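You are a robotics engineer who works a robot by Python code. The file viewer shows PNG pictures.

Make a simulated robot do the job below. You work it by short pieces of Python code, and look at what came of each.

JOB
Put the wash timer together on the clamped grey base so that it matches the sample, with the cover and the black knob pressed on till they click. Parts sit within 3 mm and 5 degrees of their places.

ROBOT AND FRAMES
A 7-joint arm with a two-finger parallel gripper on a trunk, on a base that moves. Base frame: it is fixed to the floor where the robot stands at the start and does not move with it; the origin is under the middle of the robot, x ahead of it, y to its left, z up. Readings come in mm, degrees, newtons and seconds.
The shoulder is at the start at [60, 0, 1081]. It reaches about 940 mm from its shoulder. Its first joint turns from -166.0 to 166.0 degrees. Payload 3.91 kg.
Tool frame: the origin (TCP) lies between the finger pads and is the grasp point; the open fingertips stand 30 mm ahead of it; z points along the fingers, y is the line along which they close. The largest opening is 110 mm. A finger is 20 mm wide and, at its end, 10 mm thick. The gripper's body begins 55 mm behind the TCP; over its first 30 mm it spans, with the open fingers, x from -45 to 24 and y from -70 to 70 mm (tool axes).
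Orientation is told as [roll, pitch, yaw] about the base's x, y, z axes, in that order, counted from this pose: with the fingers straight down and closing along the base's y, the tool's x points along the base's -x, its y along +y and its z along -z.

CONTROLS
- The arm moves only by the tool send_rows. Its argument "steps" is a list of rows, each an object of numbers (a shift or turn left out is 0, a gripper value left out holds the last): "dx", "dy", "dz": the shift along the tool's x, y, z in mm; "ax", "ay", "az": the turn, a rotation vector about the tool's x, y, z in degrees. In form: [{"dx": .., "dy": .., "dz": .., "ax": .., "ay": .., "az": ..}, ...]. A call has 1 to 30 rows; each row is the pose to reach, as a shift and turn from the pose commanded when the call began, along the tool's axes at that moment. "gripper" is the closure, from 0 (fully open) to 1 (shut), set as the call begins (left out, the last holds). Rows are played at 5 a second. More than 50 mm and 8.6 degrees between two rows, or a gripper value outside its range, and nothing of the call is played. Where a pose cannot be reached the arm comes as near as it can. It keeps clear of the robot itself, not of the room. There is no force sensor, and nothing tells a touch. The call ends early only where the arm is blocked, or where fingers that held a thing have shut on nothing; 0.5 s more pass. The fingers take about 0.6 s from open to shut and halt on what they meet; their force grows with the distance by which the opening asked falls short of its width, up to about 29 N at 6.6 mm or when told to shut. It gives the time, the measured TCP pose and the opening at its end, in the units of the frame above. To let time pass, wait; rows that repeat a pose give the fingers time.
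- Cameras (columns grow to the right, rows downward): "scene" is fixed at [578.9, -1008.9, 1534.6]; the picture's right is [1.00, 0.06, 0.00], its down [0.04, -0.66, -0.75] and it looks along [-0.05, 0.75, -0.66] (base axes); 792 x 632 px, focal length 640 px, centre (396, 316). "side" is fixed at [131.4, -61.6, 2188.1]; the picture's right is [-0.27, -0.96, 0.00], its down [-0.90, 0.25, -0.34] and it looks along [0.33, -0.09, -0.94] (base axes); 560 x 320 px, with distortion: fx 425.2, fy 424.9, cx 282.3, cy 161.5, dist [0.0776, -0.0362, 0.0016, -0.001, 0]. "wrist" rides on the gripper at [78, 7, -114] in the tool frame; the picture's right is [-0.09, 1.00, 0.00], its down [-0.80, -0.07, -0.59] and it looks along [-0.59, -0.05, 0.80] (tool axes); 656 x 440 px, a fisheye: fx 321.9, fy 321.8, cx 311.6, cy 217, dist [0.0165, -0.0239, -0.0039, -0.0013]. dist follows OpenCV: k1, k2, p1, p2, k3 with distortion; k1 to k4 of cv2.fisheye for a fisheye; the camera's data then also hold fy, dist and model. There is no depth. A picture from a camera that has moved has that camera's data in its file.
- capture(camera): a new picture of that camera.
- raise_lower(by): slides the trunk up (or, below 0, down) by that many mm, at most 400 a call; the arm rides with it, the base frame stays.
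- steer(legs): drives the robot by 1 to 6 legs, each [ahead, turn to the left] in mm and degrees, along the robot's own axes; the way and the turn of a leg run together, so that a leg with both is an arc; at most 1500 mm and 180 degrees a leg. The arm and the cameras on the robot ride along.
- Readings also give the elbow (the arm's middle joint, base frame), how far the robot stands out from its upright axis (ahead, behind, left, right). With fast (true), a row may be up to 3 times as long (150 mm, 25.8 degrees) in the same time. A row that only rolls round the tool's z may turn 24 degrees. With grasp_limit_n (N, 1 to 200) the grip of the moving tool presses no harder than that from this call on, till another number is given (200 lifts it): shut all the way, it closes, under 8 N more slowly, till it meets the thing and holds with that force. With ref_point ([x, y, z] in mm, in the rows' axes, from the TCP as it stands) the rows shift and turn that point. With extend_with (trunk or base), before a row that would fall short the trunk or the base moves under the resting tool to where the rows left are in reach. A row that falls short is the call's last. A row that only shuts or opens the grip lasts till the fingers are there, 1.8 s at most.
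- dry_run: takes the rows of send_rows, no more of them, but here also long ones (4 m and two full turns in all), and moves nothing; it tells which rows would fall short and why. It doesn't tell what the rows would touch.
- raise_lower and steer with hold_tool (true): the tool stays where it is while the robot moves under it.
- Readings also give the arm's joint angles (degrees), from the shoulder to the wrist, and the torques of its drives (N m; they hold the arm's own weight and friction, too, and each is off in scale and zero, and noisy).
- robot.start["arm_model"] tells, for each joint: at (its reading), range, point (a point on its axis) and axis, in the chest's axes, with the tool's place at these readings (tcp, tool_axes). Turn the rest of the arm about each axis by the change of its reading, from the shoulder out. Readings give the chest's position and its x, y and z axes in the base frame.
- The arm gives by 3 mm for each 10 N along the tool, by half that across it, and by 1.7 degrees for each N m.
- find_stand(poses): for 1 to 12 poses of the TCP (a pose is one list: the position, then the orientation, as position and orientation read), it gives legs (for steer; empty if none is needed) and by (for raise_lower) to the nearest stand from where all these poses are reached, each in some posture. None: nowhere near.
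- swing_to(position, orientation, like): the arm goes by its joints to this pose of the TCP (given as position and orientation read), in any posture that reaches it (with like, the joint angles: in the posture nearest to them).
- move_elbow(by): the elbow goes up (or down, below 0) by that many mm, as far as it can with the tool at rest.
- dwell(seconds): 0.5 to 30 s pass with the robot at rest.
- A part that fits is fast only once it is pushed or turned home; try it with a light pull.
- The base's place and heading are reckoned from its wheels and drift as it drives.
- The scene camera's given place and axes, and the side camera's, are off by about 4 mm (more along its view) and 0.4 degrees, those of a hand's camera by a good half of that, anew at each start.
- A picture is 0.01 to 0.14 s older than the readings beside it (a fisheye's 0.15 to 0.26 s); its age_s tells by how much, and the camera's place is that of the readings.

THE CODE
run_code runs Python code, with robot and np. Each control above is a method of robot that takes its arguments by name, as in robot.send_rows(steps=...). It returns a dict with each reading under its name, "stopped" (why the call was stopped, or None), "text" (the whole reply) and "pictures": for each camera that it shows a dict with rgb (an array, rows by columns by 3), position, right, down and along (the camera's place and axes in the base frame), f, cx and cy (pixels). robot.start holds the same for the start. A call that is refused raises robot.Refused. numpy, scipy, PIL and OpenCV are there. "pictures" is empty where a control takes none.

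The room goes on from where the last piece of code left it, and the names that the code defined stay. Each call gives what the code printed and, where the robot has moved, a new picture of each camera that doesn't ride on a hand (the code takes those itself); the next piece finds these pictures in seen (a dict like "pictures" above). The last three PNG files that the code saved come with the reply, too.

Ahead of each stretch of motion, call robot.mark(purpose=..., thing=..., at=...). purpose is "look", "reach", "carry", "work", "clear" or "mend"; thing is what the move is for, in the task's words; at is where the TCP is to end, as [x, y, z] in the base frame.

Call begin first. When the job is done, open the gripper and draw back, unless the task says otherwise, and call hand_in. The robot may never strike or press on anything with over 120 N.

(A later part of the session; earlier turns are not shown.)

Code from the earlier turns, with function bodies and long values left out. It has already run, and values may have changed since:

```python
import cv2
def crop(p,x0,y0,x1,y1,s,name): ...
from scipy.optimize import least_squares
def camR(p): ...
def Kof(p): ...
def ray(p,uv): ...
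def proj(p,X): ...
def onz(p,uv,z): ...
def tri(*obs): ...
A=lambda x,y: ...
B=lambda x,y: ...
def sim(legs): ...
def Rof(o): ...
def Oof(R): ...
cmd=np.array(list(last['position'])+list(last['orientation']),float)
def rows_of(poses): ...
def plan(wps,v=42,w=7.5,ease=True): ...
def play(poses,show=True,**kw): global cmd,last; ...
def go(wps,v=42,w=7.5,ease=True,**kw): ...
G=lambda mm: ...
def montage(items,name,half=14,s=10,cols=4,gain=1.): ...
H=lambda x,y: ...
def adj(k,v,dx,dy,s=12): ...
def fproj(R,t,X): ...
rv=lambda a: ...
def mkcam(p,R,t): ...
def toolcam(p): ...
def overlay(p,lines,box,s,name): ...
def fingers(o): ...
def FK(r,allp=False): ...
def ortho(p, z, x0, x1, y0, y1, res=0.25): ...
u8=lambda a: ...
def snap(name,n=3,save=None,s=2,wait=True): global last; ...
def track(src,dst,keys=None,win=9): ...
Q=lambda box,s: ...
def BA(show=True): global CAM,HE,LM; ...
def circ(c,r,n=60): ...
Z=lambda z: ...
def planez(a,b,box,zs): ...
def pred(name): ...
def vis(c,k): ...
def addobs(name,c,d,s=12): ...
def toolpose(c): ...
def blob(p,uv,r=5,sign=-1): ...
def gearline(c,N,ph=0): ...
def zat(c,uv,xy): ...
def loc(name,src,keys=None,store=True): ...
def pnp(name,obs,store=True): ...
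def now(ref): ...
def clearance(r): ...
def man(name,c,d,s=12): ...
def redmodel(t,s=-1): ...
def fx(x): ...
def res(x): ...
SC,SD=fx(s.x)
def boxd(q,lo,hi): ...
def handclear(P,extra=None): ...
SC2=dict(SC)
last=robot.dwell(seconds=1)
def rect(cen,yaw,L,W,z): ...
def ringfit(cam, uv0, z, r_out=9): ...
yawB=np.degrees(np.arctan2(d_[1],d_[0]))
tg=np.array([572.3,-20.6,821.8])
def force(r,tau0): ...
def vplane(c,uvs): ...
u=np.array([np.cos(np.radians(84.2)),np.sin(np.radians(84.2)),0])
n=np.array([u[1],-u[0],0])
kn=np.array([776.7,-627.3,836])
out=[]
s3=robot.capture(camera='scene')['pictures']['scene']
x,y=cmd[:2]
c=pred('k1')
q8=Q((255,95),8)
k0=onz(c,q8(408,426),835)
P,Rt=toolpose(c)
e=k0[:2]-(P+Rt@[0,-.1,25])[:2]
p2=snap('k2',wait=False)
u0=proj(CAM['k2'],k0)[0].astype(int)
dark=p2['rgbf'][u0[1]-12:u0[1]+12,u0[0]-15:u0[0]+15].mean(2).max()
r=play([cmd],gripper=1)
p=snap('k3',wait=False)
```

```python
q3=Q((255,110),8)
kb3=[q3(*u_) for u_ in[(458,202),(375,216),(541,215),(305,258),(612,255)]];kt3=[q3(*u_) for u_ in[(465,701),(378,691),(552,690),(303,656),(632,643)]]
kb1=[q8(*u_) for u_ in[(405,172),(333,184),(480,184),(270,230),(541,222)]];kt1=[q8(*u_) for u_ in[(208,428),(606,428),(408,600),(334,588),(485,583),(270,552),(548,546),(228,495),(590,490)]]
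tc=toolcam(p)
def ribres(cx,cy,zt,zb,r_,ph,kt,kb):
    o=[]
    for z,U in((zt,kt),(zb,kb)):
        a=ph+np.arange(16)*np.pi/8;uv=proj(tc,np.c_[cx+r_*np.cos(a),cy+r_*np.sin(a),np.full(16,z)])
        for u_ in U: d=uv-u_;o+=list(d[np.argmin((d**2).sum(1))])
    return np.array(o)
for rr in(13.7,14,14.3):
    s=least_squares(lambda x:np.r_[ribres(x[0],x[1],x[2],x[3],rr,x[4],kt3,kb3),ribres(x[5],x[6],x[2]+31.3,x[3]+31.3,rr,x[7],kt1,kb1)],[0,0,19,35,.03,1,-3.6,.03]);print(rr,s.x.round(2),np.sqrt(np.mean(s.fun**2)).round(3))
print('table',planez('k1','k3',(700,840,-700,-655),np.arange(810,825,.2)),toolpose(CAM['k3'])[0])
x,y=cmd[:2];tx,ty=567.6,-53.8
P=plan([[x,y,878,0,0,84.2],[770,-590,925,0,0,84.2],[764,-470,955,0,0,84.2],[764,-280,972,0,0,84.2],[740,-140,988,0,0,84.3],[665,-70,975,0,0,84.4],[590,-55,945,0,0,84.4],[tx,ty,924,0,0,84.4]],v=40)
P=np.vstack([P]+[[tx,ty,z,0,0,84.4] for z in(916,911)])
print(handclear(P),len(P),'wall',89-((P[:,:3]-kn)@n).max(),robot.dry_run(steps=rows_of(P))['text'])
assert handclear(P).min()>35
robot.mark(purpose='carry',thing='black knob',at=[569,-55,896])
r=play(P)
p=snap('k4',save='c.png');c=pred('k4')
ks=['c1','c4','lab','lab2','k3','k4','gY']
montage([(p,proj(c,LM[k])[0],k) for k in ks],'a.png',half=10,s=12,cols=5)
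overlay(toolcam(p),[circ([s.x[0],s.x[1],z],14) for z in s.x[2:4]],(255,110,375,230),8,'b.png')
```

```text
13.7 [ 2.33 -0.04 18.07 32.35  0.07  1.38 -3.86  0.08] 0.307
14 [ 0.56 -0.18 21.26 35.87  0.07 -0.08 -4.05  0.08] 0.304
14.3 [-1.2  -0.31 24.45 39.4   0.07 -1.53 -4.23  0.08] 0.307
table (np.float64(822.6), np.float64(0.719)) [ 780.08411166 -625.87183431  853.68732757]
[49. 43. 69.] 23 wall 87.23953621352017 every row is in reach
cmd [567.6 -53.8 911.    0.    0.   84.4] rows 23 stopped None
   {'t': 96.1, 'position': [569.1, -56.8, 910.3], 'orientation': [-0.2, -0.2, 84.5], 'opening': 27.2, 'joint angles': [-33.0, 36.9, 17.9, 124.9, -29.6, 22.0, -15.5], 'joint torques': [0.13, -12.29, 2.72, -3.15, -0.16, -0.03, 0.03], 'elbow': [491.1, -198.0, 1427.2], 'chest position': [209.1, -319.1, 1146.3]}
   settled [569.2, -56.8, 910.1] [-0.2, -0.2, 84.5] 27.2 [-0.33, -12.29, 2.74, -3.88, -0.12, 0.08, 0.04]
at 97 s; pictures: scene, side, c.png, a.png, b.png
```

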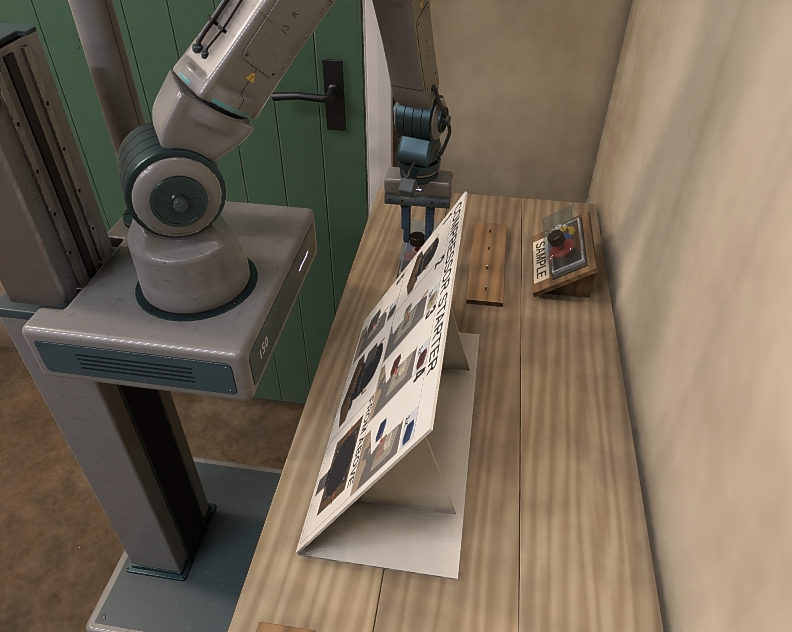

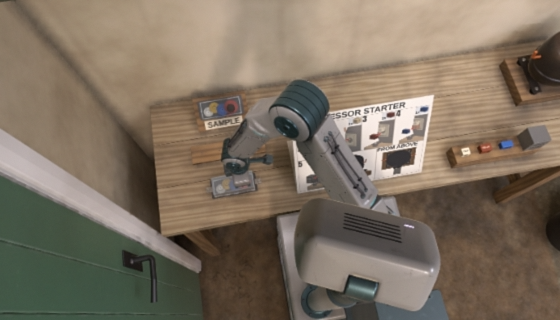

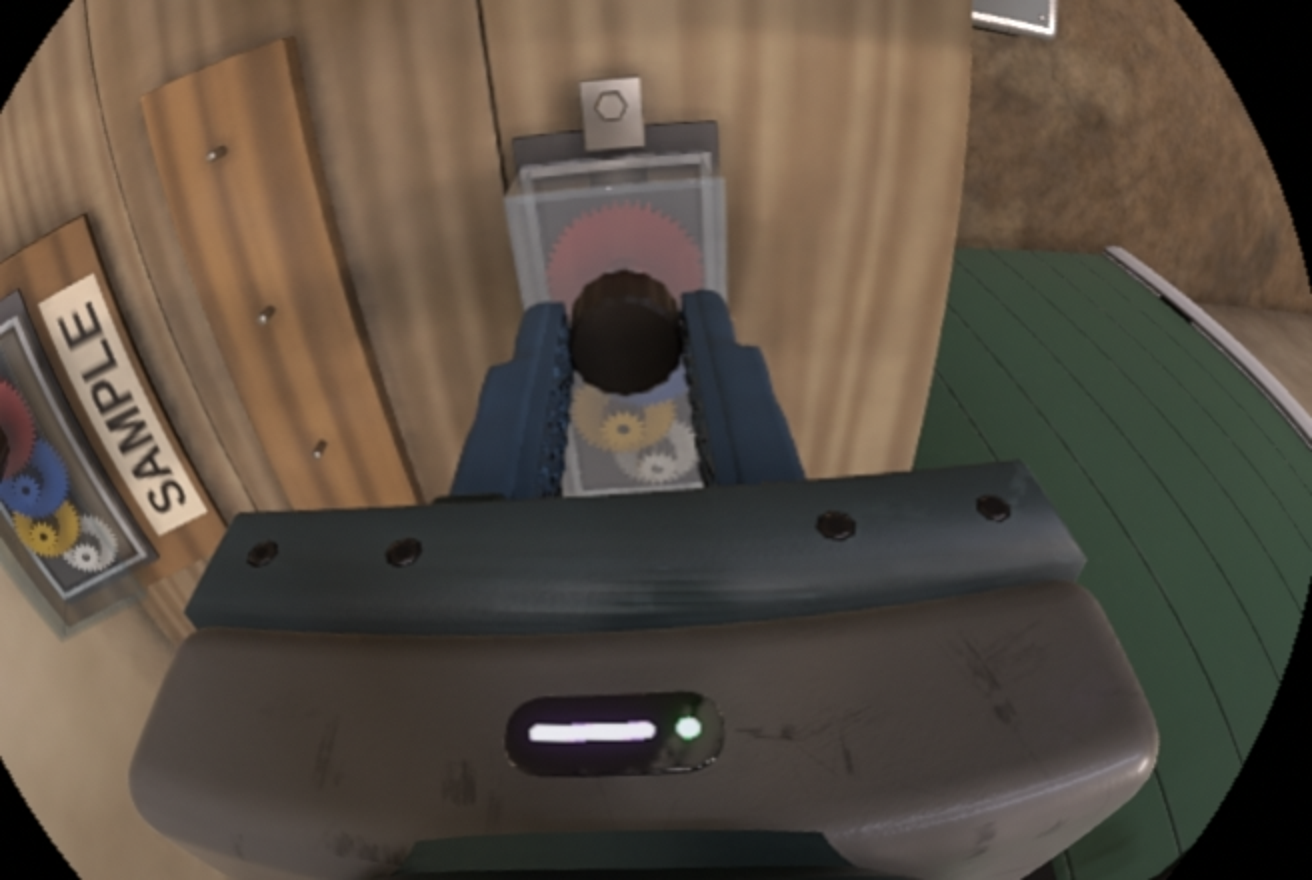

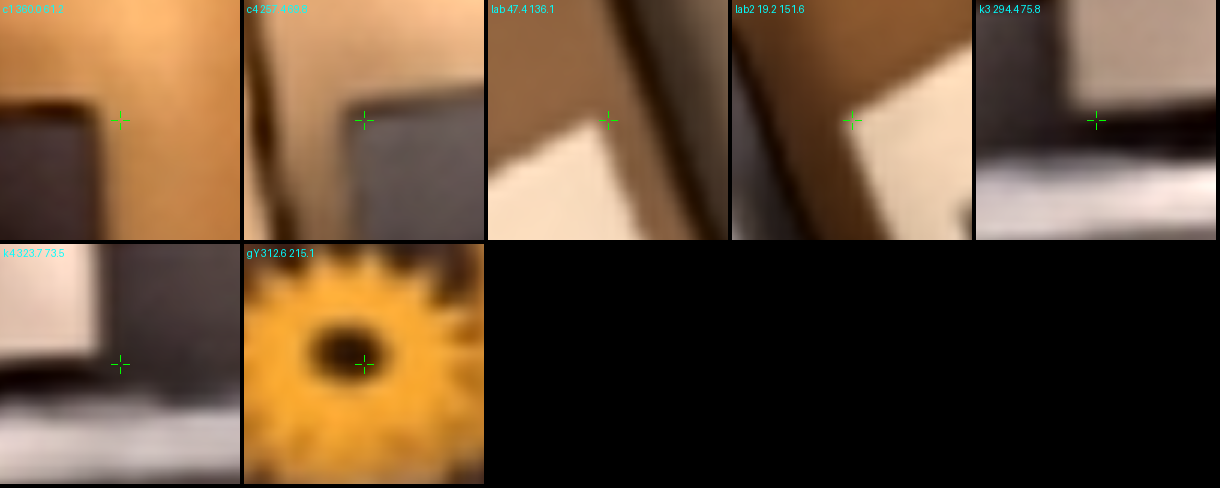

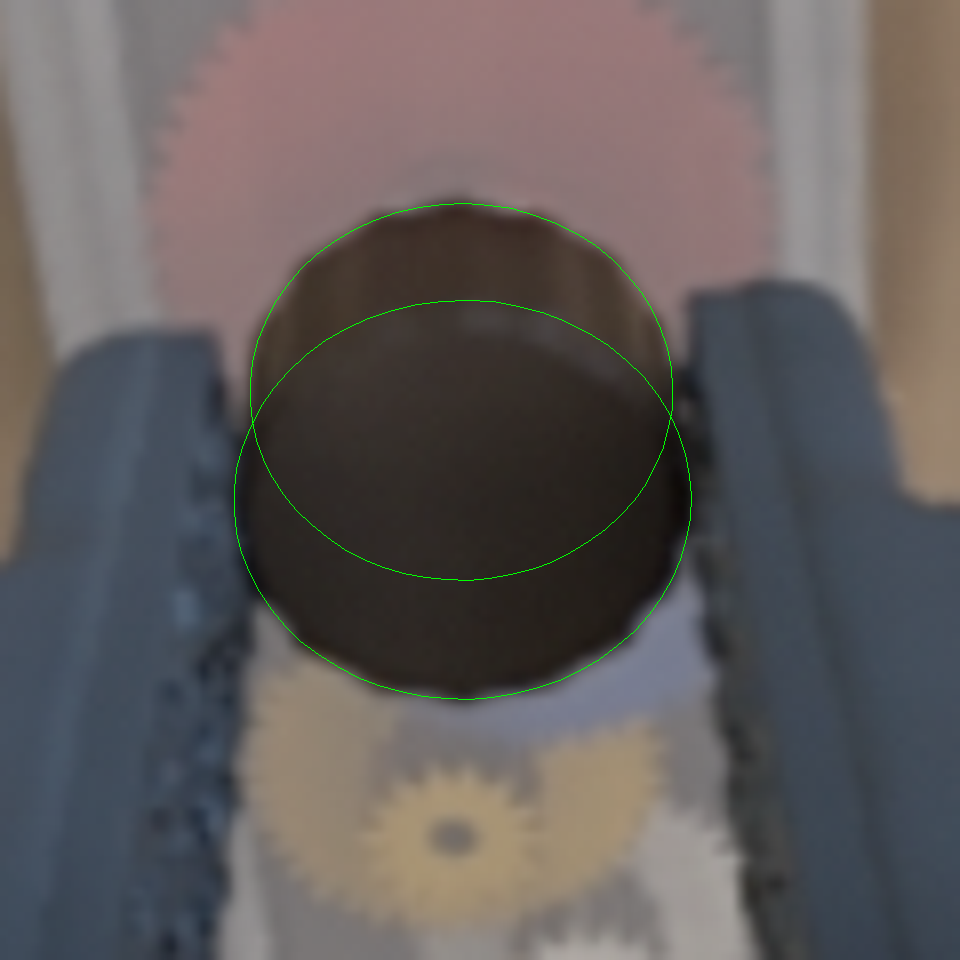

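```python
P,Rt=man('k4',c,dict(c1=(-21,-10),c4=(-18,-9),lab=(-10,-5),lab2=(-9,-2),k3=(-24,-5),k4=(-21,-6),gY=(-16,-11)))
kb=np.array([1.3,-.1,35.]);tip=np.array([568.9,-55.3,869.7]);e=P+Rt@kb-tip;print('knob-tip',e)
tau0=np.array(last['joint torques'])
b=cmd.copy();b[:2]-=e[:2]*.75
r=play([b+[0,0,dz,0,0,0] for dz in(-1.2,-3.5)])
print('by readings',(lambda a:a[0]+a[1]@kb-tip)(now('k4')))
p=snap('k5');P,Rt=loc('k5','k4');e=P+Rt@kb-tip;print('knob-tip',e)
if np.hypot(*e[:2])<.9:
    b=cmd.copy();b[:2]-=e[:2]*.7
    r=play([b+[0,0,dz,0,0,0] for dz in(-1.2,-3,-5,-7)])
    print('force on hand',force(r,tau0))
    p=snap('k6',wait=False);P,Rt=loc('k6','k4');e=P+Rt@kb-tip;print('knob-tip',e)
KL=[circ([1.3,-.1,z],13.9) for z in(19.9,34.4)]
overlay(toolcam(p),KL,(255,110,375,230),8,'b.png')
```

```text
k4 tool [568.44 -55.04 910.68] [-0.24 -0.02 84.54] corr [-0.78  0.42  0.29  0.04  0.05 -0.  ] {'c1': 0.1, 'c4': 0.2, 'lab': 0.1, 'lab2': 0.1, 'k3': 0.4, 'k4': 0.2, 'gY': 0.2}
knob-tip [-0.33756705 -1.04328322  5.98202941]
cmd [567.85 -53.02 907.5    0.     0.    84.4 ] rows 2 stopped None
   {'t': 97.2, 'position': [570.7, -52.8, 906.2], 'orientation': [-0.1, -0.2, 84.5], 'opening': 27.2, 'joint angles': [-33.4, 37.6, 17.5, 124.4, -29.8, 21.8, -15.3], 'joint torques': [-0.95, -12.78, 2.55, -3.48, -0.14, -0.02, 0.12], 'elbow': [494.5, -198.8, 1422.2], 'chest position': [209.3, -319.0, 1146.3]}
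by readings [0.76720776 1.57357142 2.42000388]
   settled [570.5, -52.9, 906.5] [-0.2, -0.2, 84.5] 27.2 [-0.44, -13.01, 2.69, -3.61, -0.11, 0.08, 0.06]
k5 tool [569.59 -53.61 907.07] [-0.27 -0.12 84.51] corr [-0.61 -0.44 -0.01 -0.01  0.04 -0.01] {'c1': 0.4, 'c4': 0.8, 'lab': 0.1, 'lab2': 0.0, 'k3': 0.3, 'k4': 0.7, 'gY': 0.1}
knob-tip [0.83890395 0.44738532 2.37156919]
at 98 s; pictures: scene, side, b.png
```

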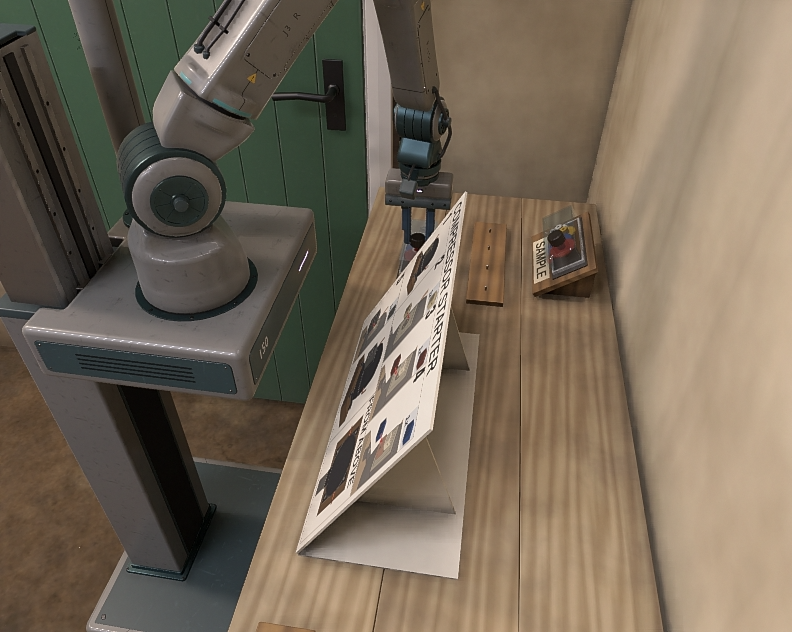

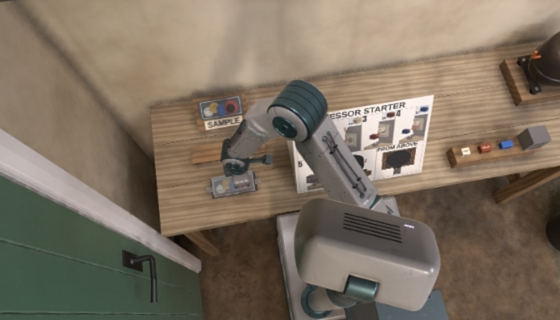

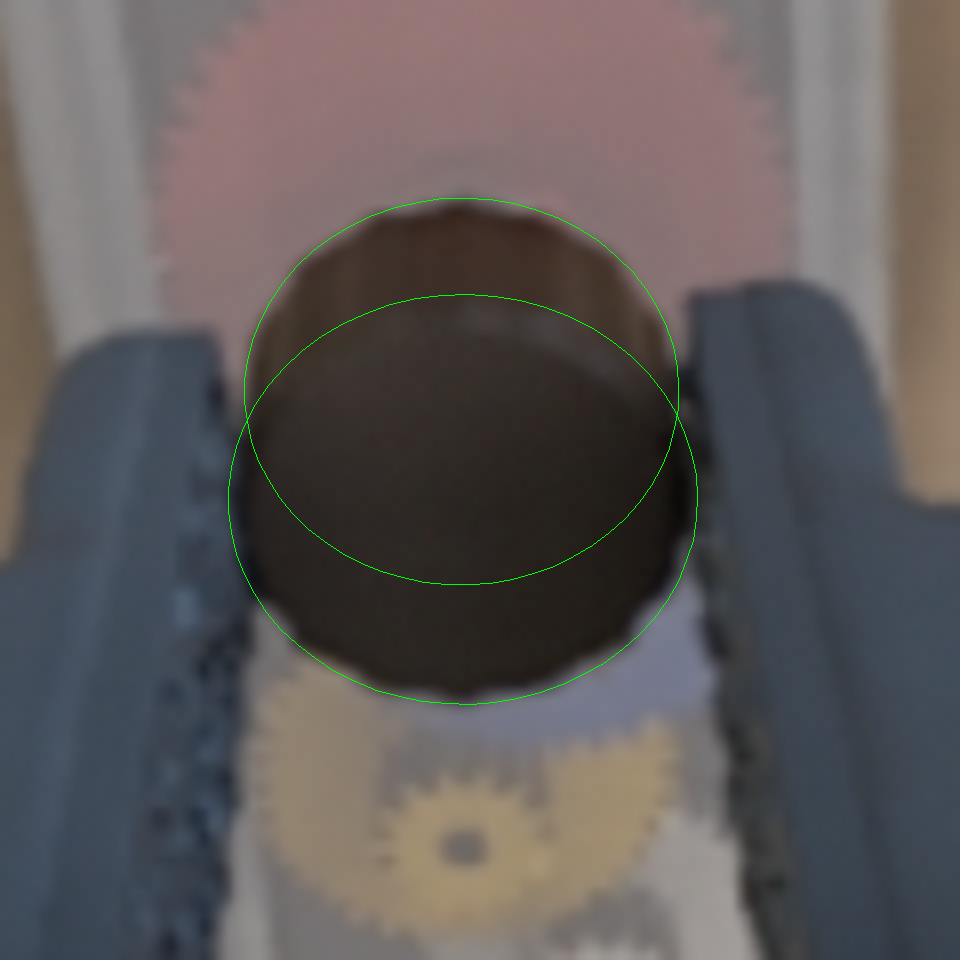

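```python
b=cmd.copy();b[:2]-=[.95,.55]
r=play([b+[0,0,dz,0,0,0] for dz in(-.8,-2.2,-4,-6,-7.5)])
print('force on hand',force(r,tau0))
p=snap('k6',wait=False);P,Rt=loc('k6','k4');e=P+Rt@kb-tip;print('knob-tip',e)
overlay(toolcam(p),KL,(255,110,375,230),8,'b.png')
```

```text
cmd [566.9  -53.57 900.     0.     0.    84.4 ] rows 5 stopped None
   {'t': 99.0, 'position': [570.2, -56.0, 899.1], 'orientation': [-0.2, -0.2, 84.5], 'opening': 27.2, 'joint angles': [-34.1, 38.5, 16.6, 124.5, -30.4, 20.6, -14.7], 'joint torques': [-1.07, -12.79, 2.28, -3.62, -0.14, -0.02, 0.12], 'elbow': [494.9, -195.1, 1421.8], 'chest position': [209.2, -319.1, 1146.3]}
force on hand [ 0.3 -0.2 -0.5]
k6 tool [569.12 -54.6  899.67] [-0.28 -0.07 84.54] corr [-0.52  0.45  0.48  0.04  0.07  0.02] {'c1': 0.2, 'c4': 0.7, 'lab': 0.0, 'lab2': 0.2, 'k3': 0.3, 'k4': 0.7, 'gY': 0.3}
knob-tip [ 0.37657168 -0.57807588 -5.03246001]
at 99 s; pictures: scene, side, b.png
```

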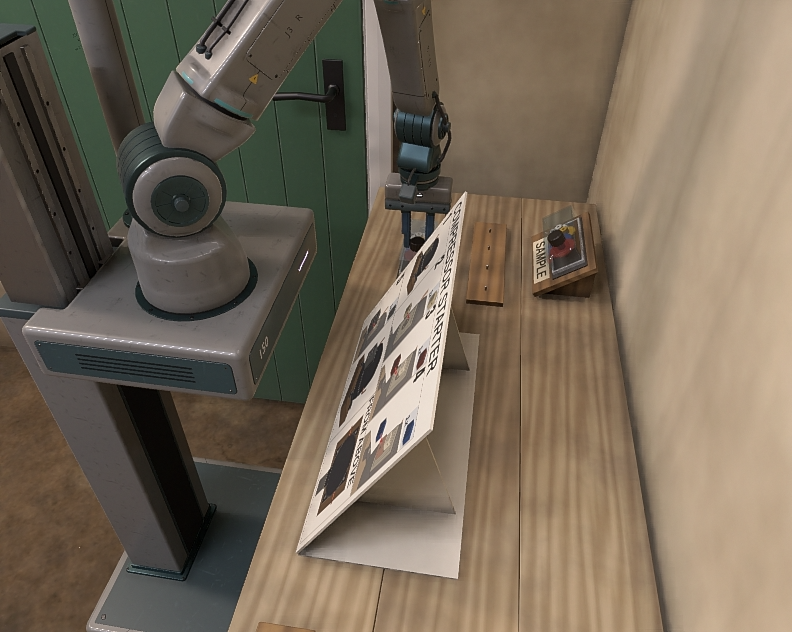

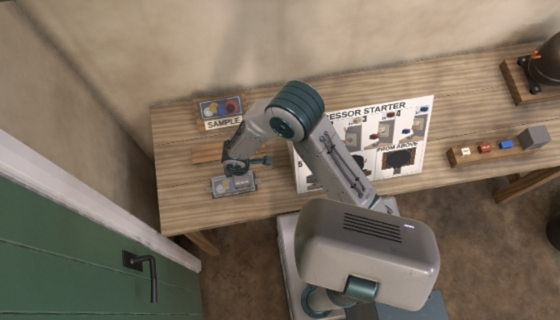

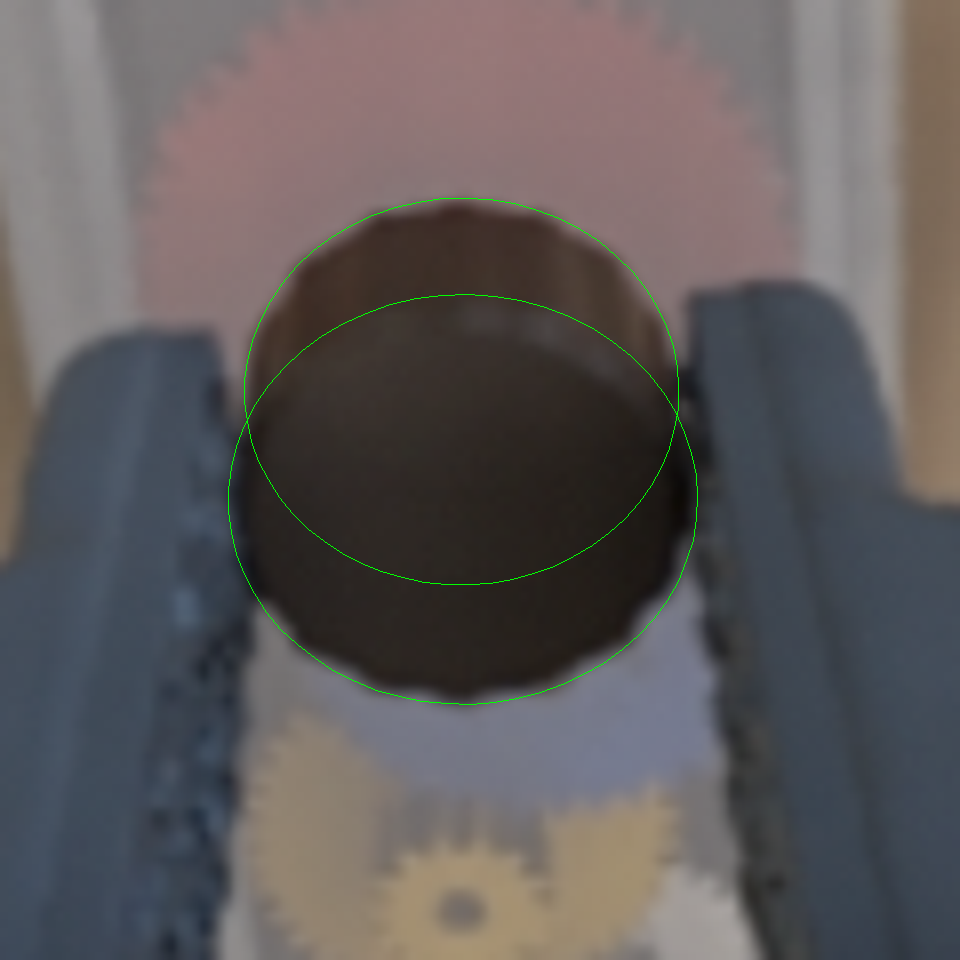

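```python
robot.mark(purpose='work',thing='black knob',at=[569,-54.2,895.5])
b=cmd.copy();b[:2]+=[-.15,.2]
r=play([b+[0,0,dz,0,0,0] for dz in(-2,-4.5,-7,-9.5,-12,-14)])
print('force on hand',force(r,tau0))
p=snap('k7',wait=False);P,Rt=loc('k7','k6');e=P+Rt@kb-tip;print('knob-tip',e)
overlay(toolcam(p),KL,(235,60,395,245),6,'b.png')
```

```text
cmd [566.75 -53.37 886.     0.     0.    84.4 ] rows 6 stopped None
   {'t': 100.8, 'position': [569.3, -53.8, 891.7], 'orientation': [-0.3, -0.3, 84.4], 'opening': 27.2, 'joint angles': [-35.1, 39.5, 15.6, 124.3, -31.0, 19.5, -14.0], 'joint torques': [-0.52, -7.0, 1.0, -0.33, -0.16, -0.04, 0.02], 'elbow': [499.3, -188.6, 1414.4], 'chest position': [207.1, -321.0, 1144.4]}
force on hand [ 0.8  0.4 15. ]
k7 tool [568.61 -53.85 893.09] [-0.38 -0.26 84.44] corr [-0.13 -0.37  1.03  0.01  0.03 -0.02] {'c1': 0.6, 'c4': 0.3, 'lab': 0.1, 'k3': 0.3, 'k4': 0.6, 'gY': 0.4}
knob-tip [ -0.07218133   0.28752761 -11.61778346]
at 101 s; pictures: scene, side, b.png
```

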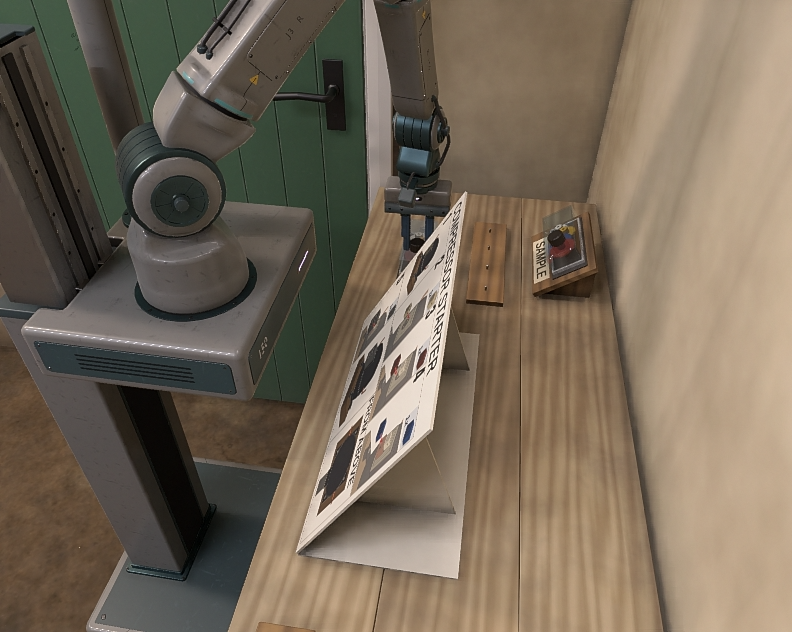

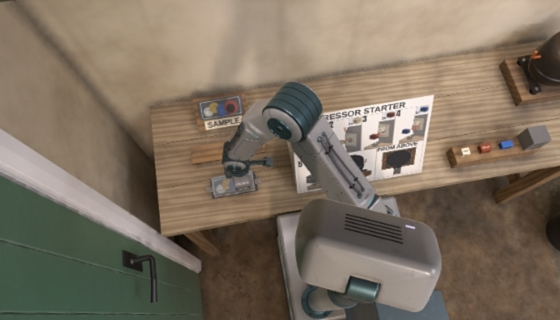

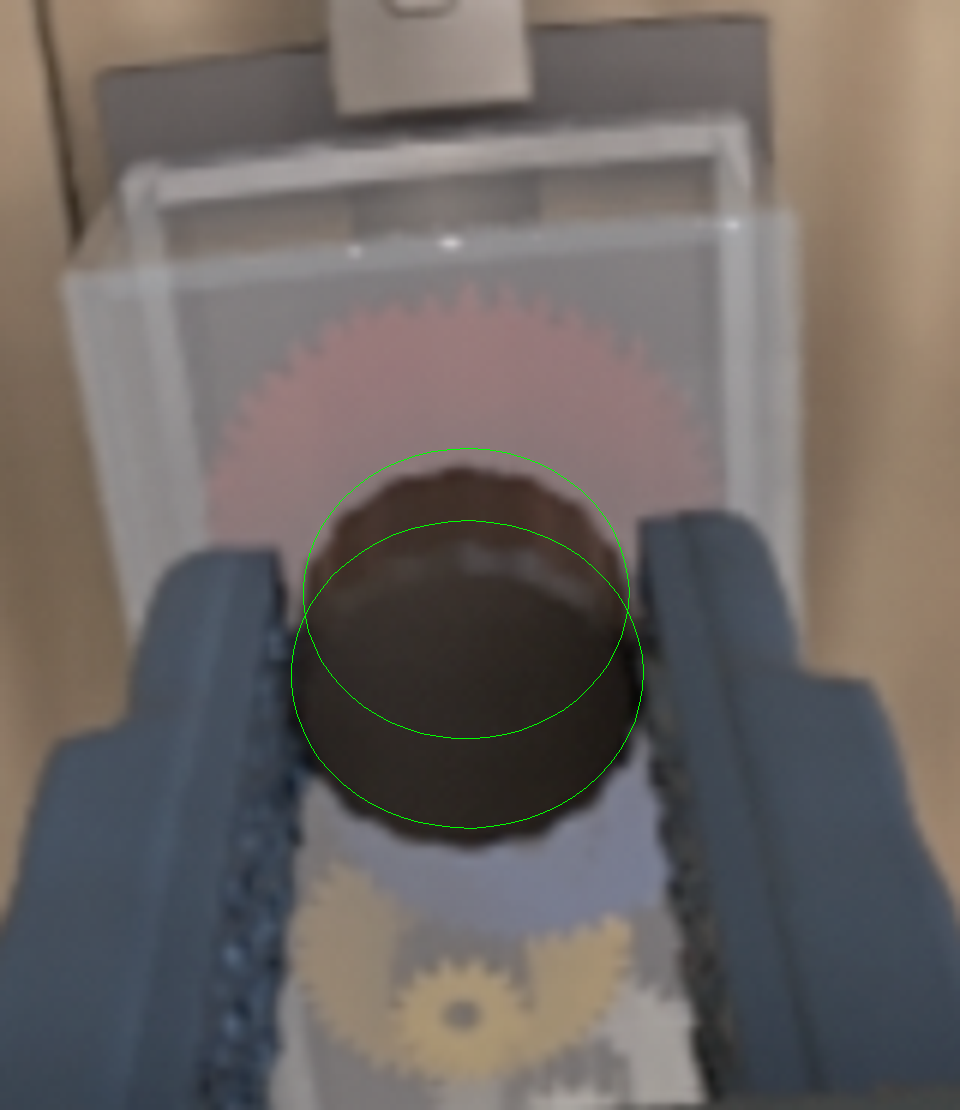

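```python
b=cmd.copy();b[2]=0
r=play([b+[0,0,z,0,0,0] for z in(890,894,896.3,897.3)])
print('force on hand',force(r,tau0))
p=snap('k8');print('force on hand',force(last,tau0));P,Rt=loc('k8','k6');print(P)
t=np.array([569.0,-55.3,869.7])
overlay(CAM['k8'],[circ(t-Z(23.5),24),circ(t-Z(8),13.9),circ(t+Z(6.5),13.9),rect(tg,yawB,134,58,859.7)],(235,60,395,245),6,'b.png')
overlay(CAM['k7'],[circ(t-Z(23.5),24),circ(t-Z(8),13.9),circ(t+Z(6.5),13.9),rect(tg,yawB,134,58,859.7)],(235,60,395,245),6,'a.png')
```

```text
cmd [566.75 -53.37 897.3    0.     0.    84.4 ] rows 4 stopped None
   {'t': 102.1, 'position': [569.1, -54.2, 897.4], 'orientation': [-0.2, 0.0, 84.5], 'opening': 27.0, 'joint angles': [-34.5, 38.7, 16.3, 124.5, -30.5, 20.4, -14.5], 'joint torques': [-0.9, -12.51, 2.85, -3.67, -0.08, 0.18, 0.07], 'elbow': [495.2, -192.9, 1420.5], 'chest position': [208.0, -319.8, 1144.4]}
force on hand [ 0.9  0.1 -1.1]
   settled [568.8, -54.3, 897.3] [-0.2, -0.1, 84.5] 27.0 [-0.47, -12.48, 2.49, -3.27, -0.14, 0.02, 0.05]
force on hand [0.4 0.1 0.1]
k8 tool [568.55 -54.17 897.57] [-0.21 -0.18 84.58] corr [ 0.36 -0.04  0.24 -0.    0.   -0.01] {'c1': 0.7, 'c4': 0.4, 'lab': 0.1, 'lab2': 0.2, 'k3': 0.3, 'k4': 0.5, 'gY': 0.3}
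[568.54570867 -54.17465916 897.56777552]
at 103 s; pictures: scene, side, b.png, a.png
```

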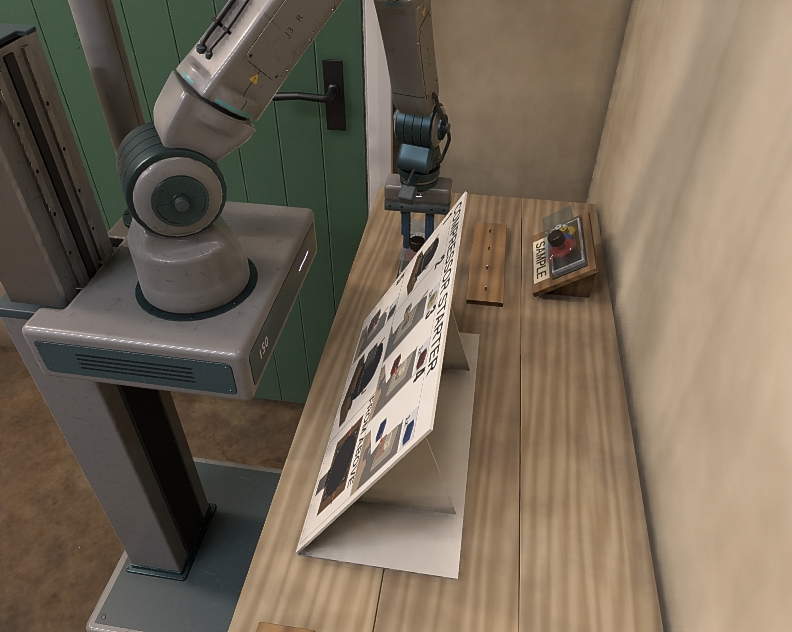

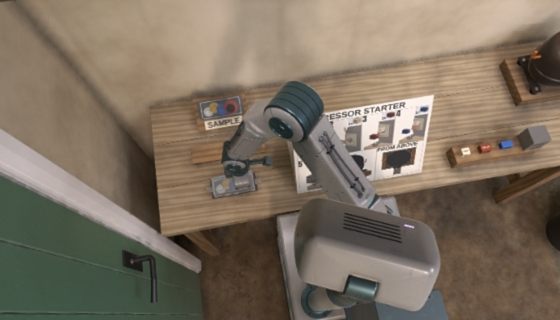

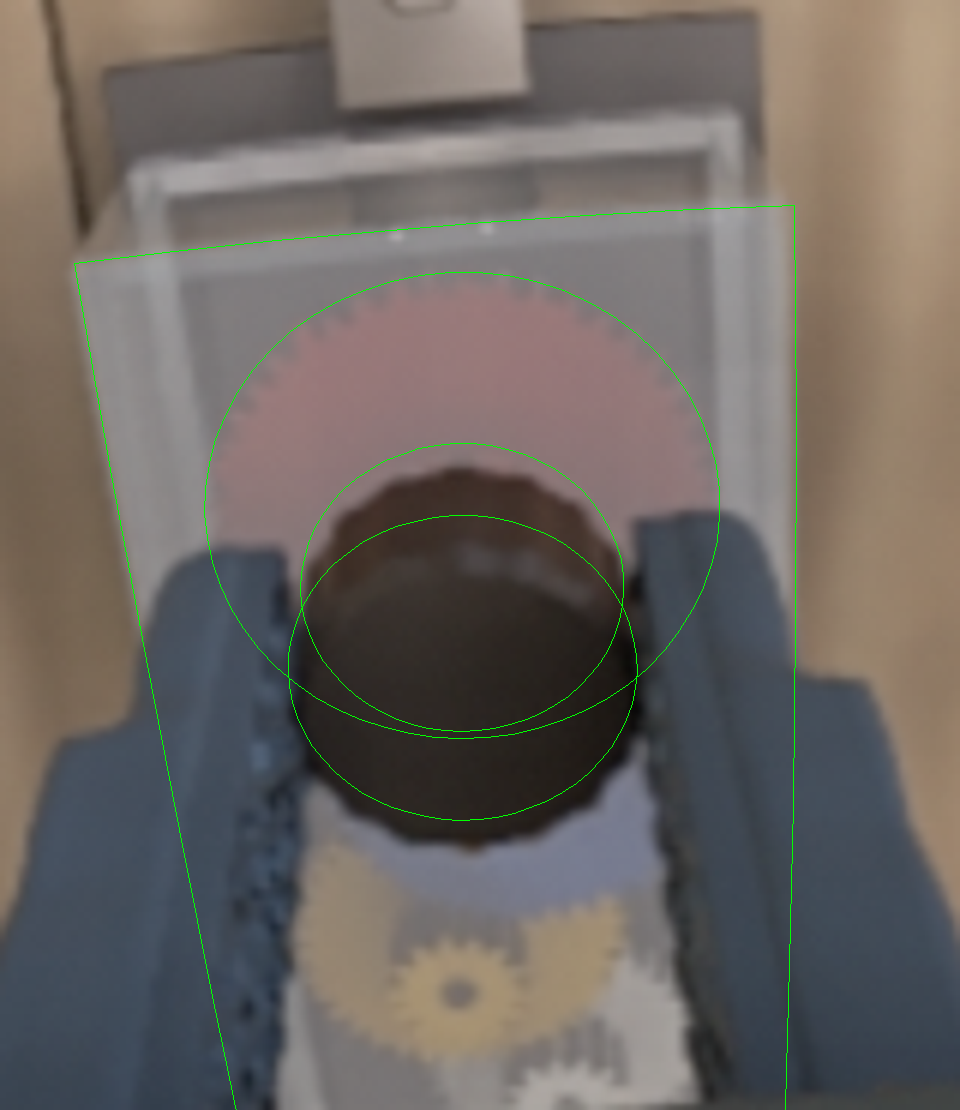

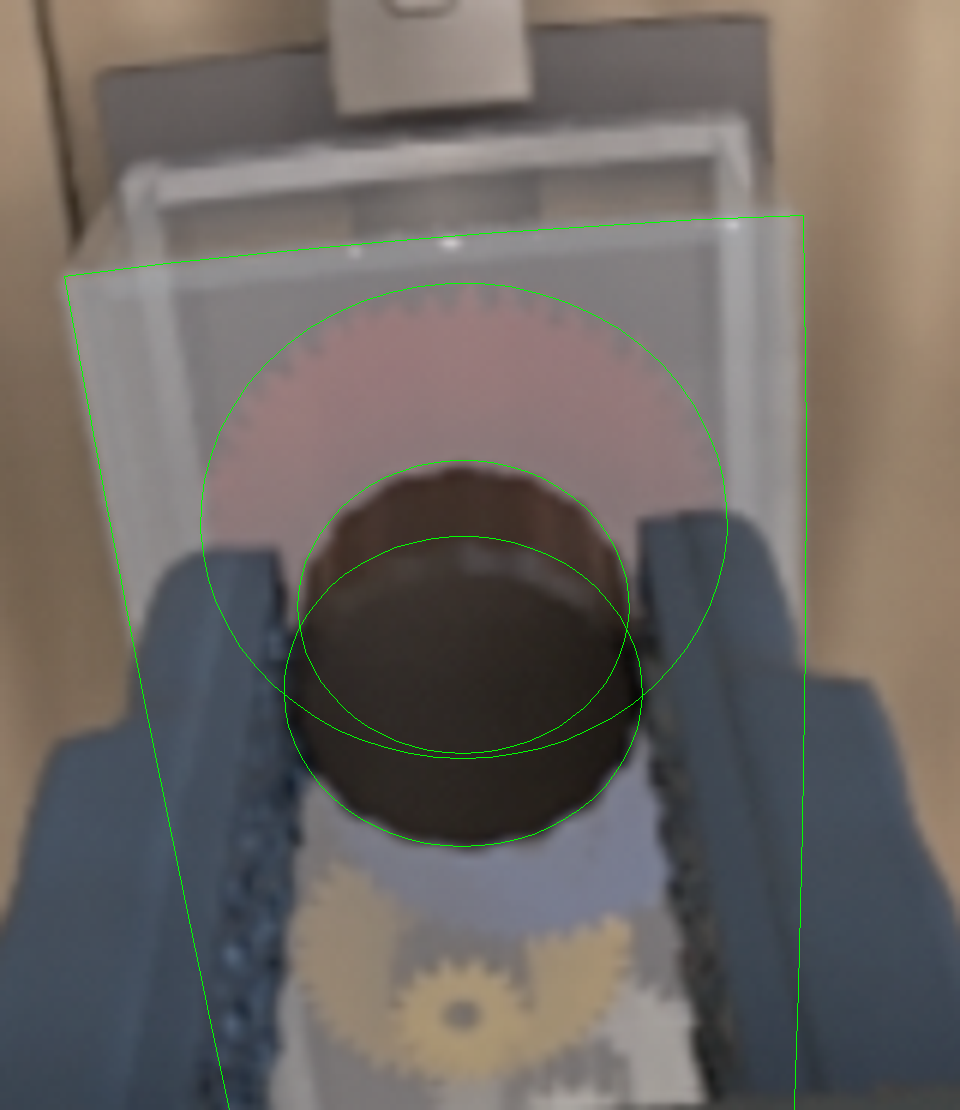

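```python
def bright(p_):
    q_=dict(p_);q_['rgb']=u8(255*(p_['rgbf']/255)**.75);return q_
crop(bright(CAM['r1']),15,85,175,255,7,'a.png');crop(bright(CAM['v4']),0,10,170,290,5,'b.png');crop(bright(CAM['v5']),0,0,170,330,4,'c.png')
```

```text
at 103 s; pictures: a.png, b.png, c.png
```

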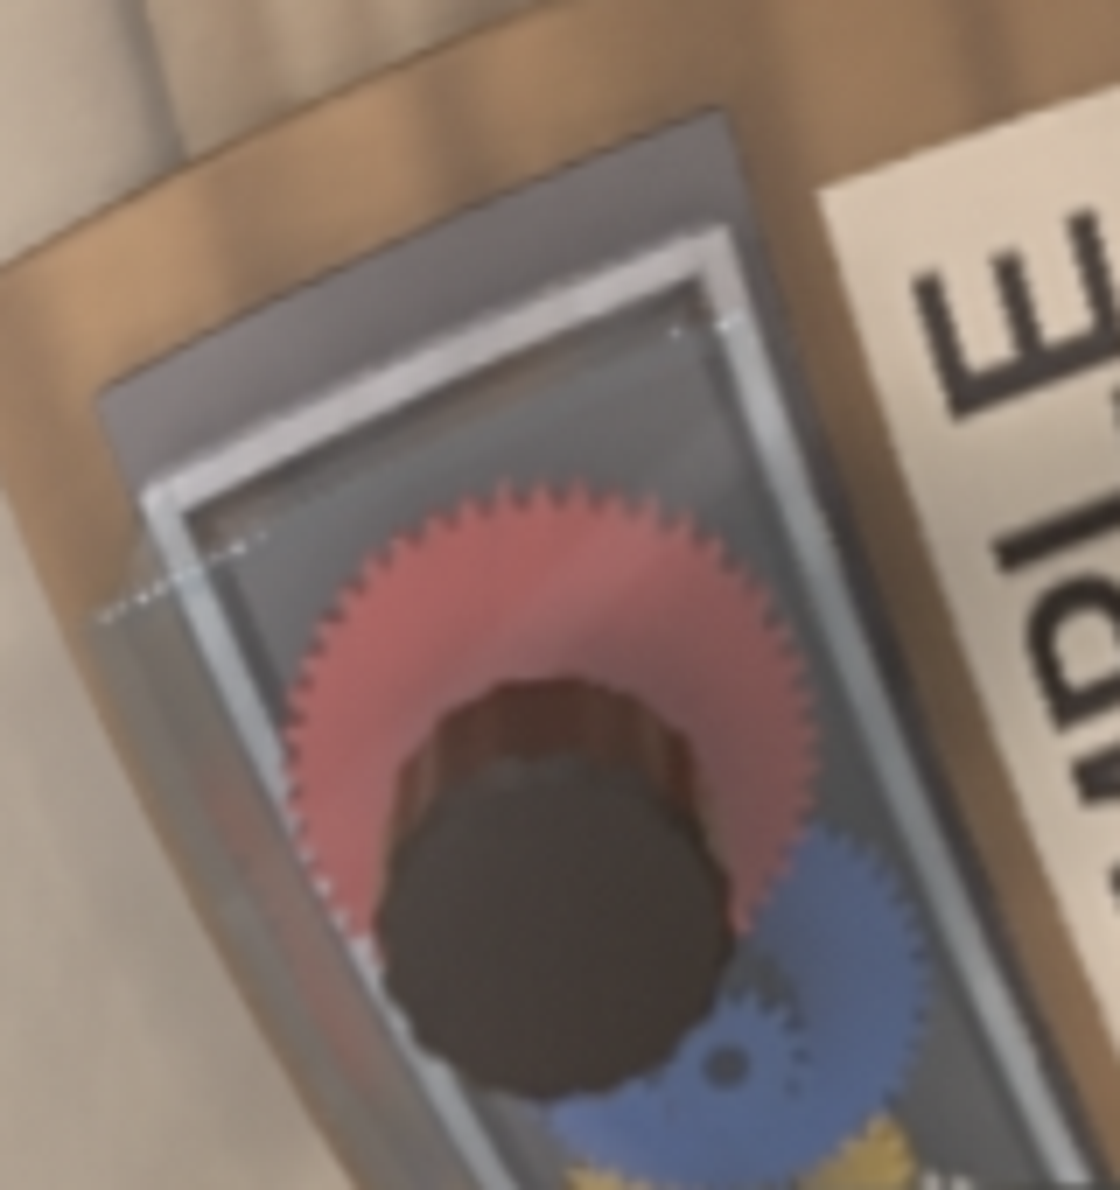

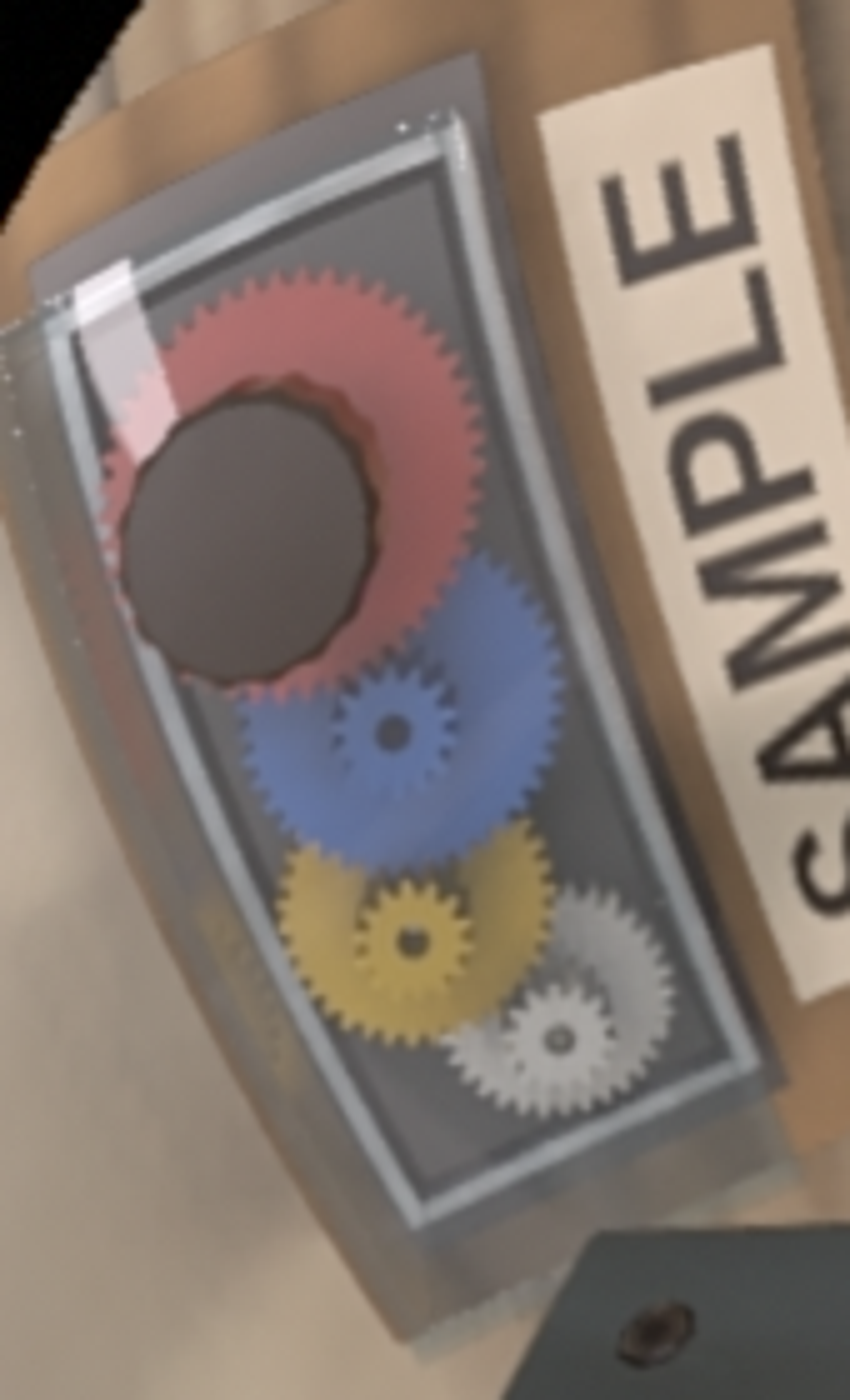

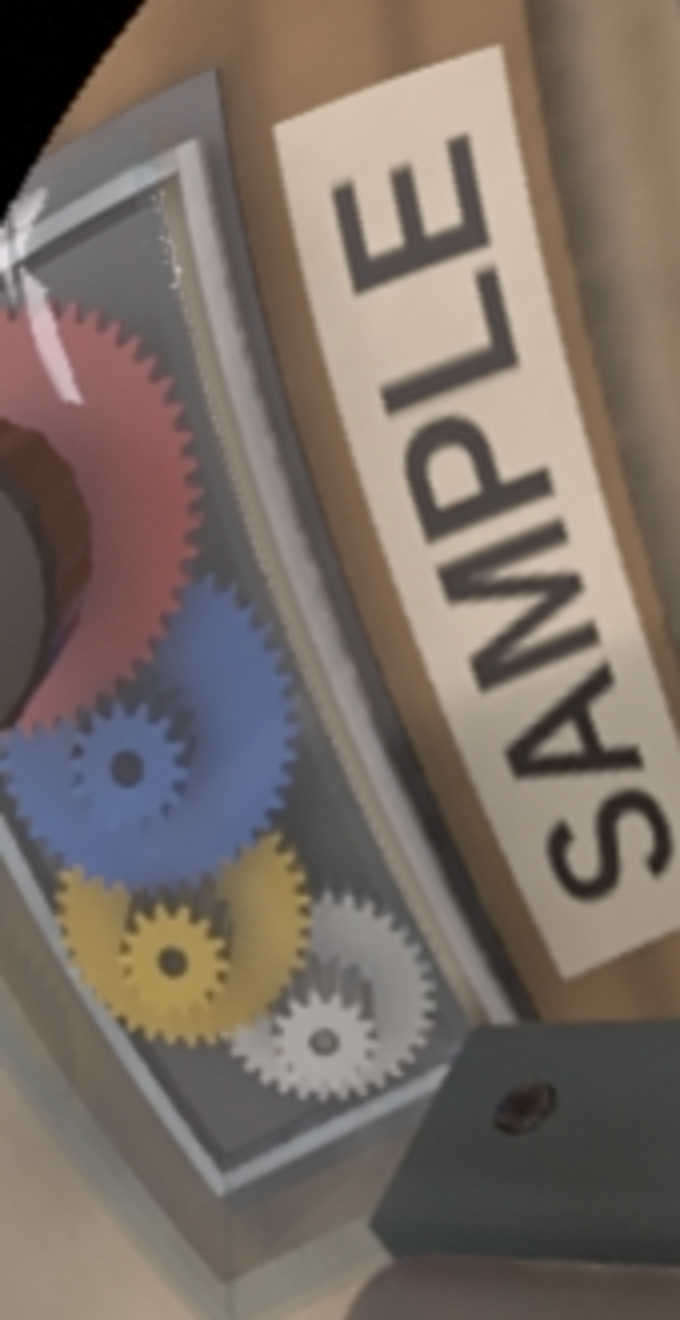

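```python
qr=Q((15,85),7);q4=Q((0,10),5);q5=Q((0,0),4)
gBt=np.array([568.45,-25.5,851.7]);gWt=np.array([570.85,22.45,843.4])
so=[('r1',LM['c1'],qr(724,108)),('r1',LM['c4'],qr(97,398)),('r1',gBt,qr(726,1067)),
 ('v4',LM['c1'],q4(477,52)),('v4',LM['c4'],q4(26,264)),('v4',LM['c2'],q4(790,1087)),('v4',gBt,q4(393,733)),('v4',LM['gY'],q4(413,942)),('v4',gWt,q4(560,1041)),
 ('v5',LM['c1'],q5(215,68)),('v5',gBt,q5(127,769)),('v5',LM['gY'],q5(173,962)),('v5',gWt,q5(324,1042))]
vv=np.array([u[0],u[1],0])
def TS(x,X): return (np.atleast_2d(X)-tg)@(rv(x[3:6])@rv(-35*vv)).T+x[:3]
def cyl(v,x,z,uv,r_=13.9): return np.linalg.norm(proj(CAM[v],TS(x,circ([569.05,-55.4,z],r_,720)))-uv,axis=1).min()
s=least_squares(lambda x:np.concatenate([proj(CAM[v],TS(x,X))[0]-uv for v,X,uv in so]),[835,-45,870,0,0,0]);print(s.x.round(2),np.sqrt(np.mean(s.fun**2)))
xs=s.x
L=[TS(xs,l) for l in[circ(t-Z(23.5),24),circ(t-Z(8),13.9),circ(t+Z(6.5),13.9),rect(tg,yawB,134,58,859.7)]]
overlay(CAM['r1'],L,(15,85,175,255),7,'a.png');overlay(CAM['v5'],L,(0,0,170,330),4,'b.png')
```

```text
[839.78 -46.97 871.77  -0.24  -0.25  -0.29] 0.36337752920044764
at 103 s; pictures: a.png, b.png
```

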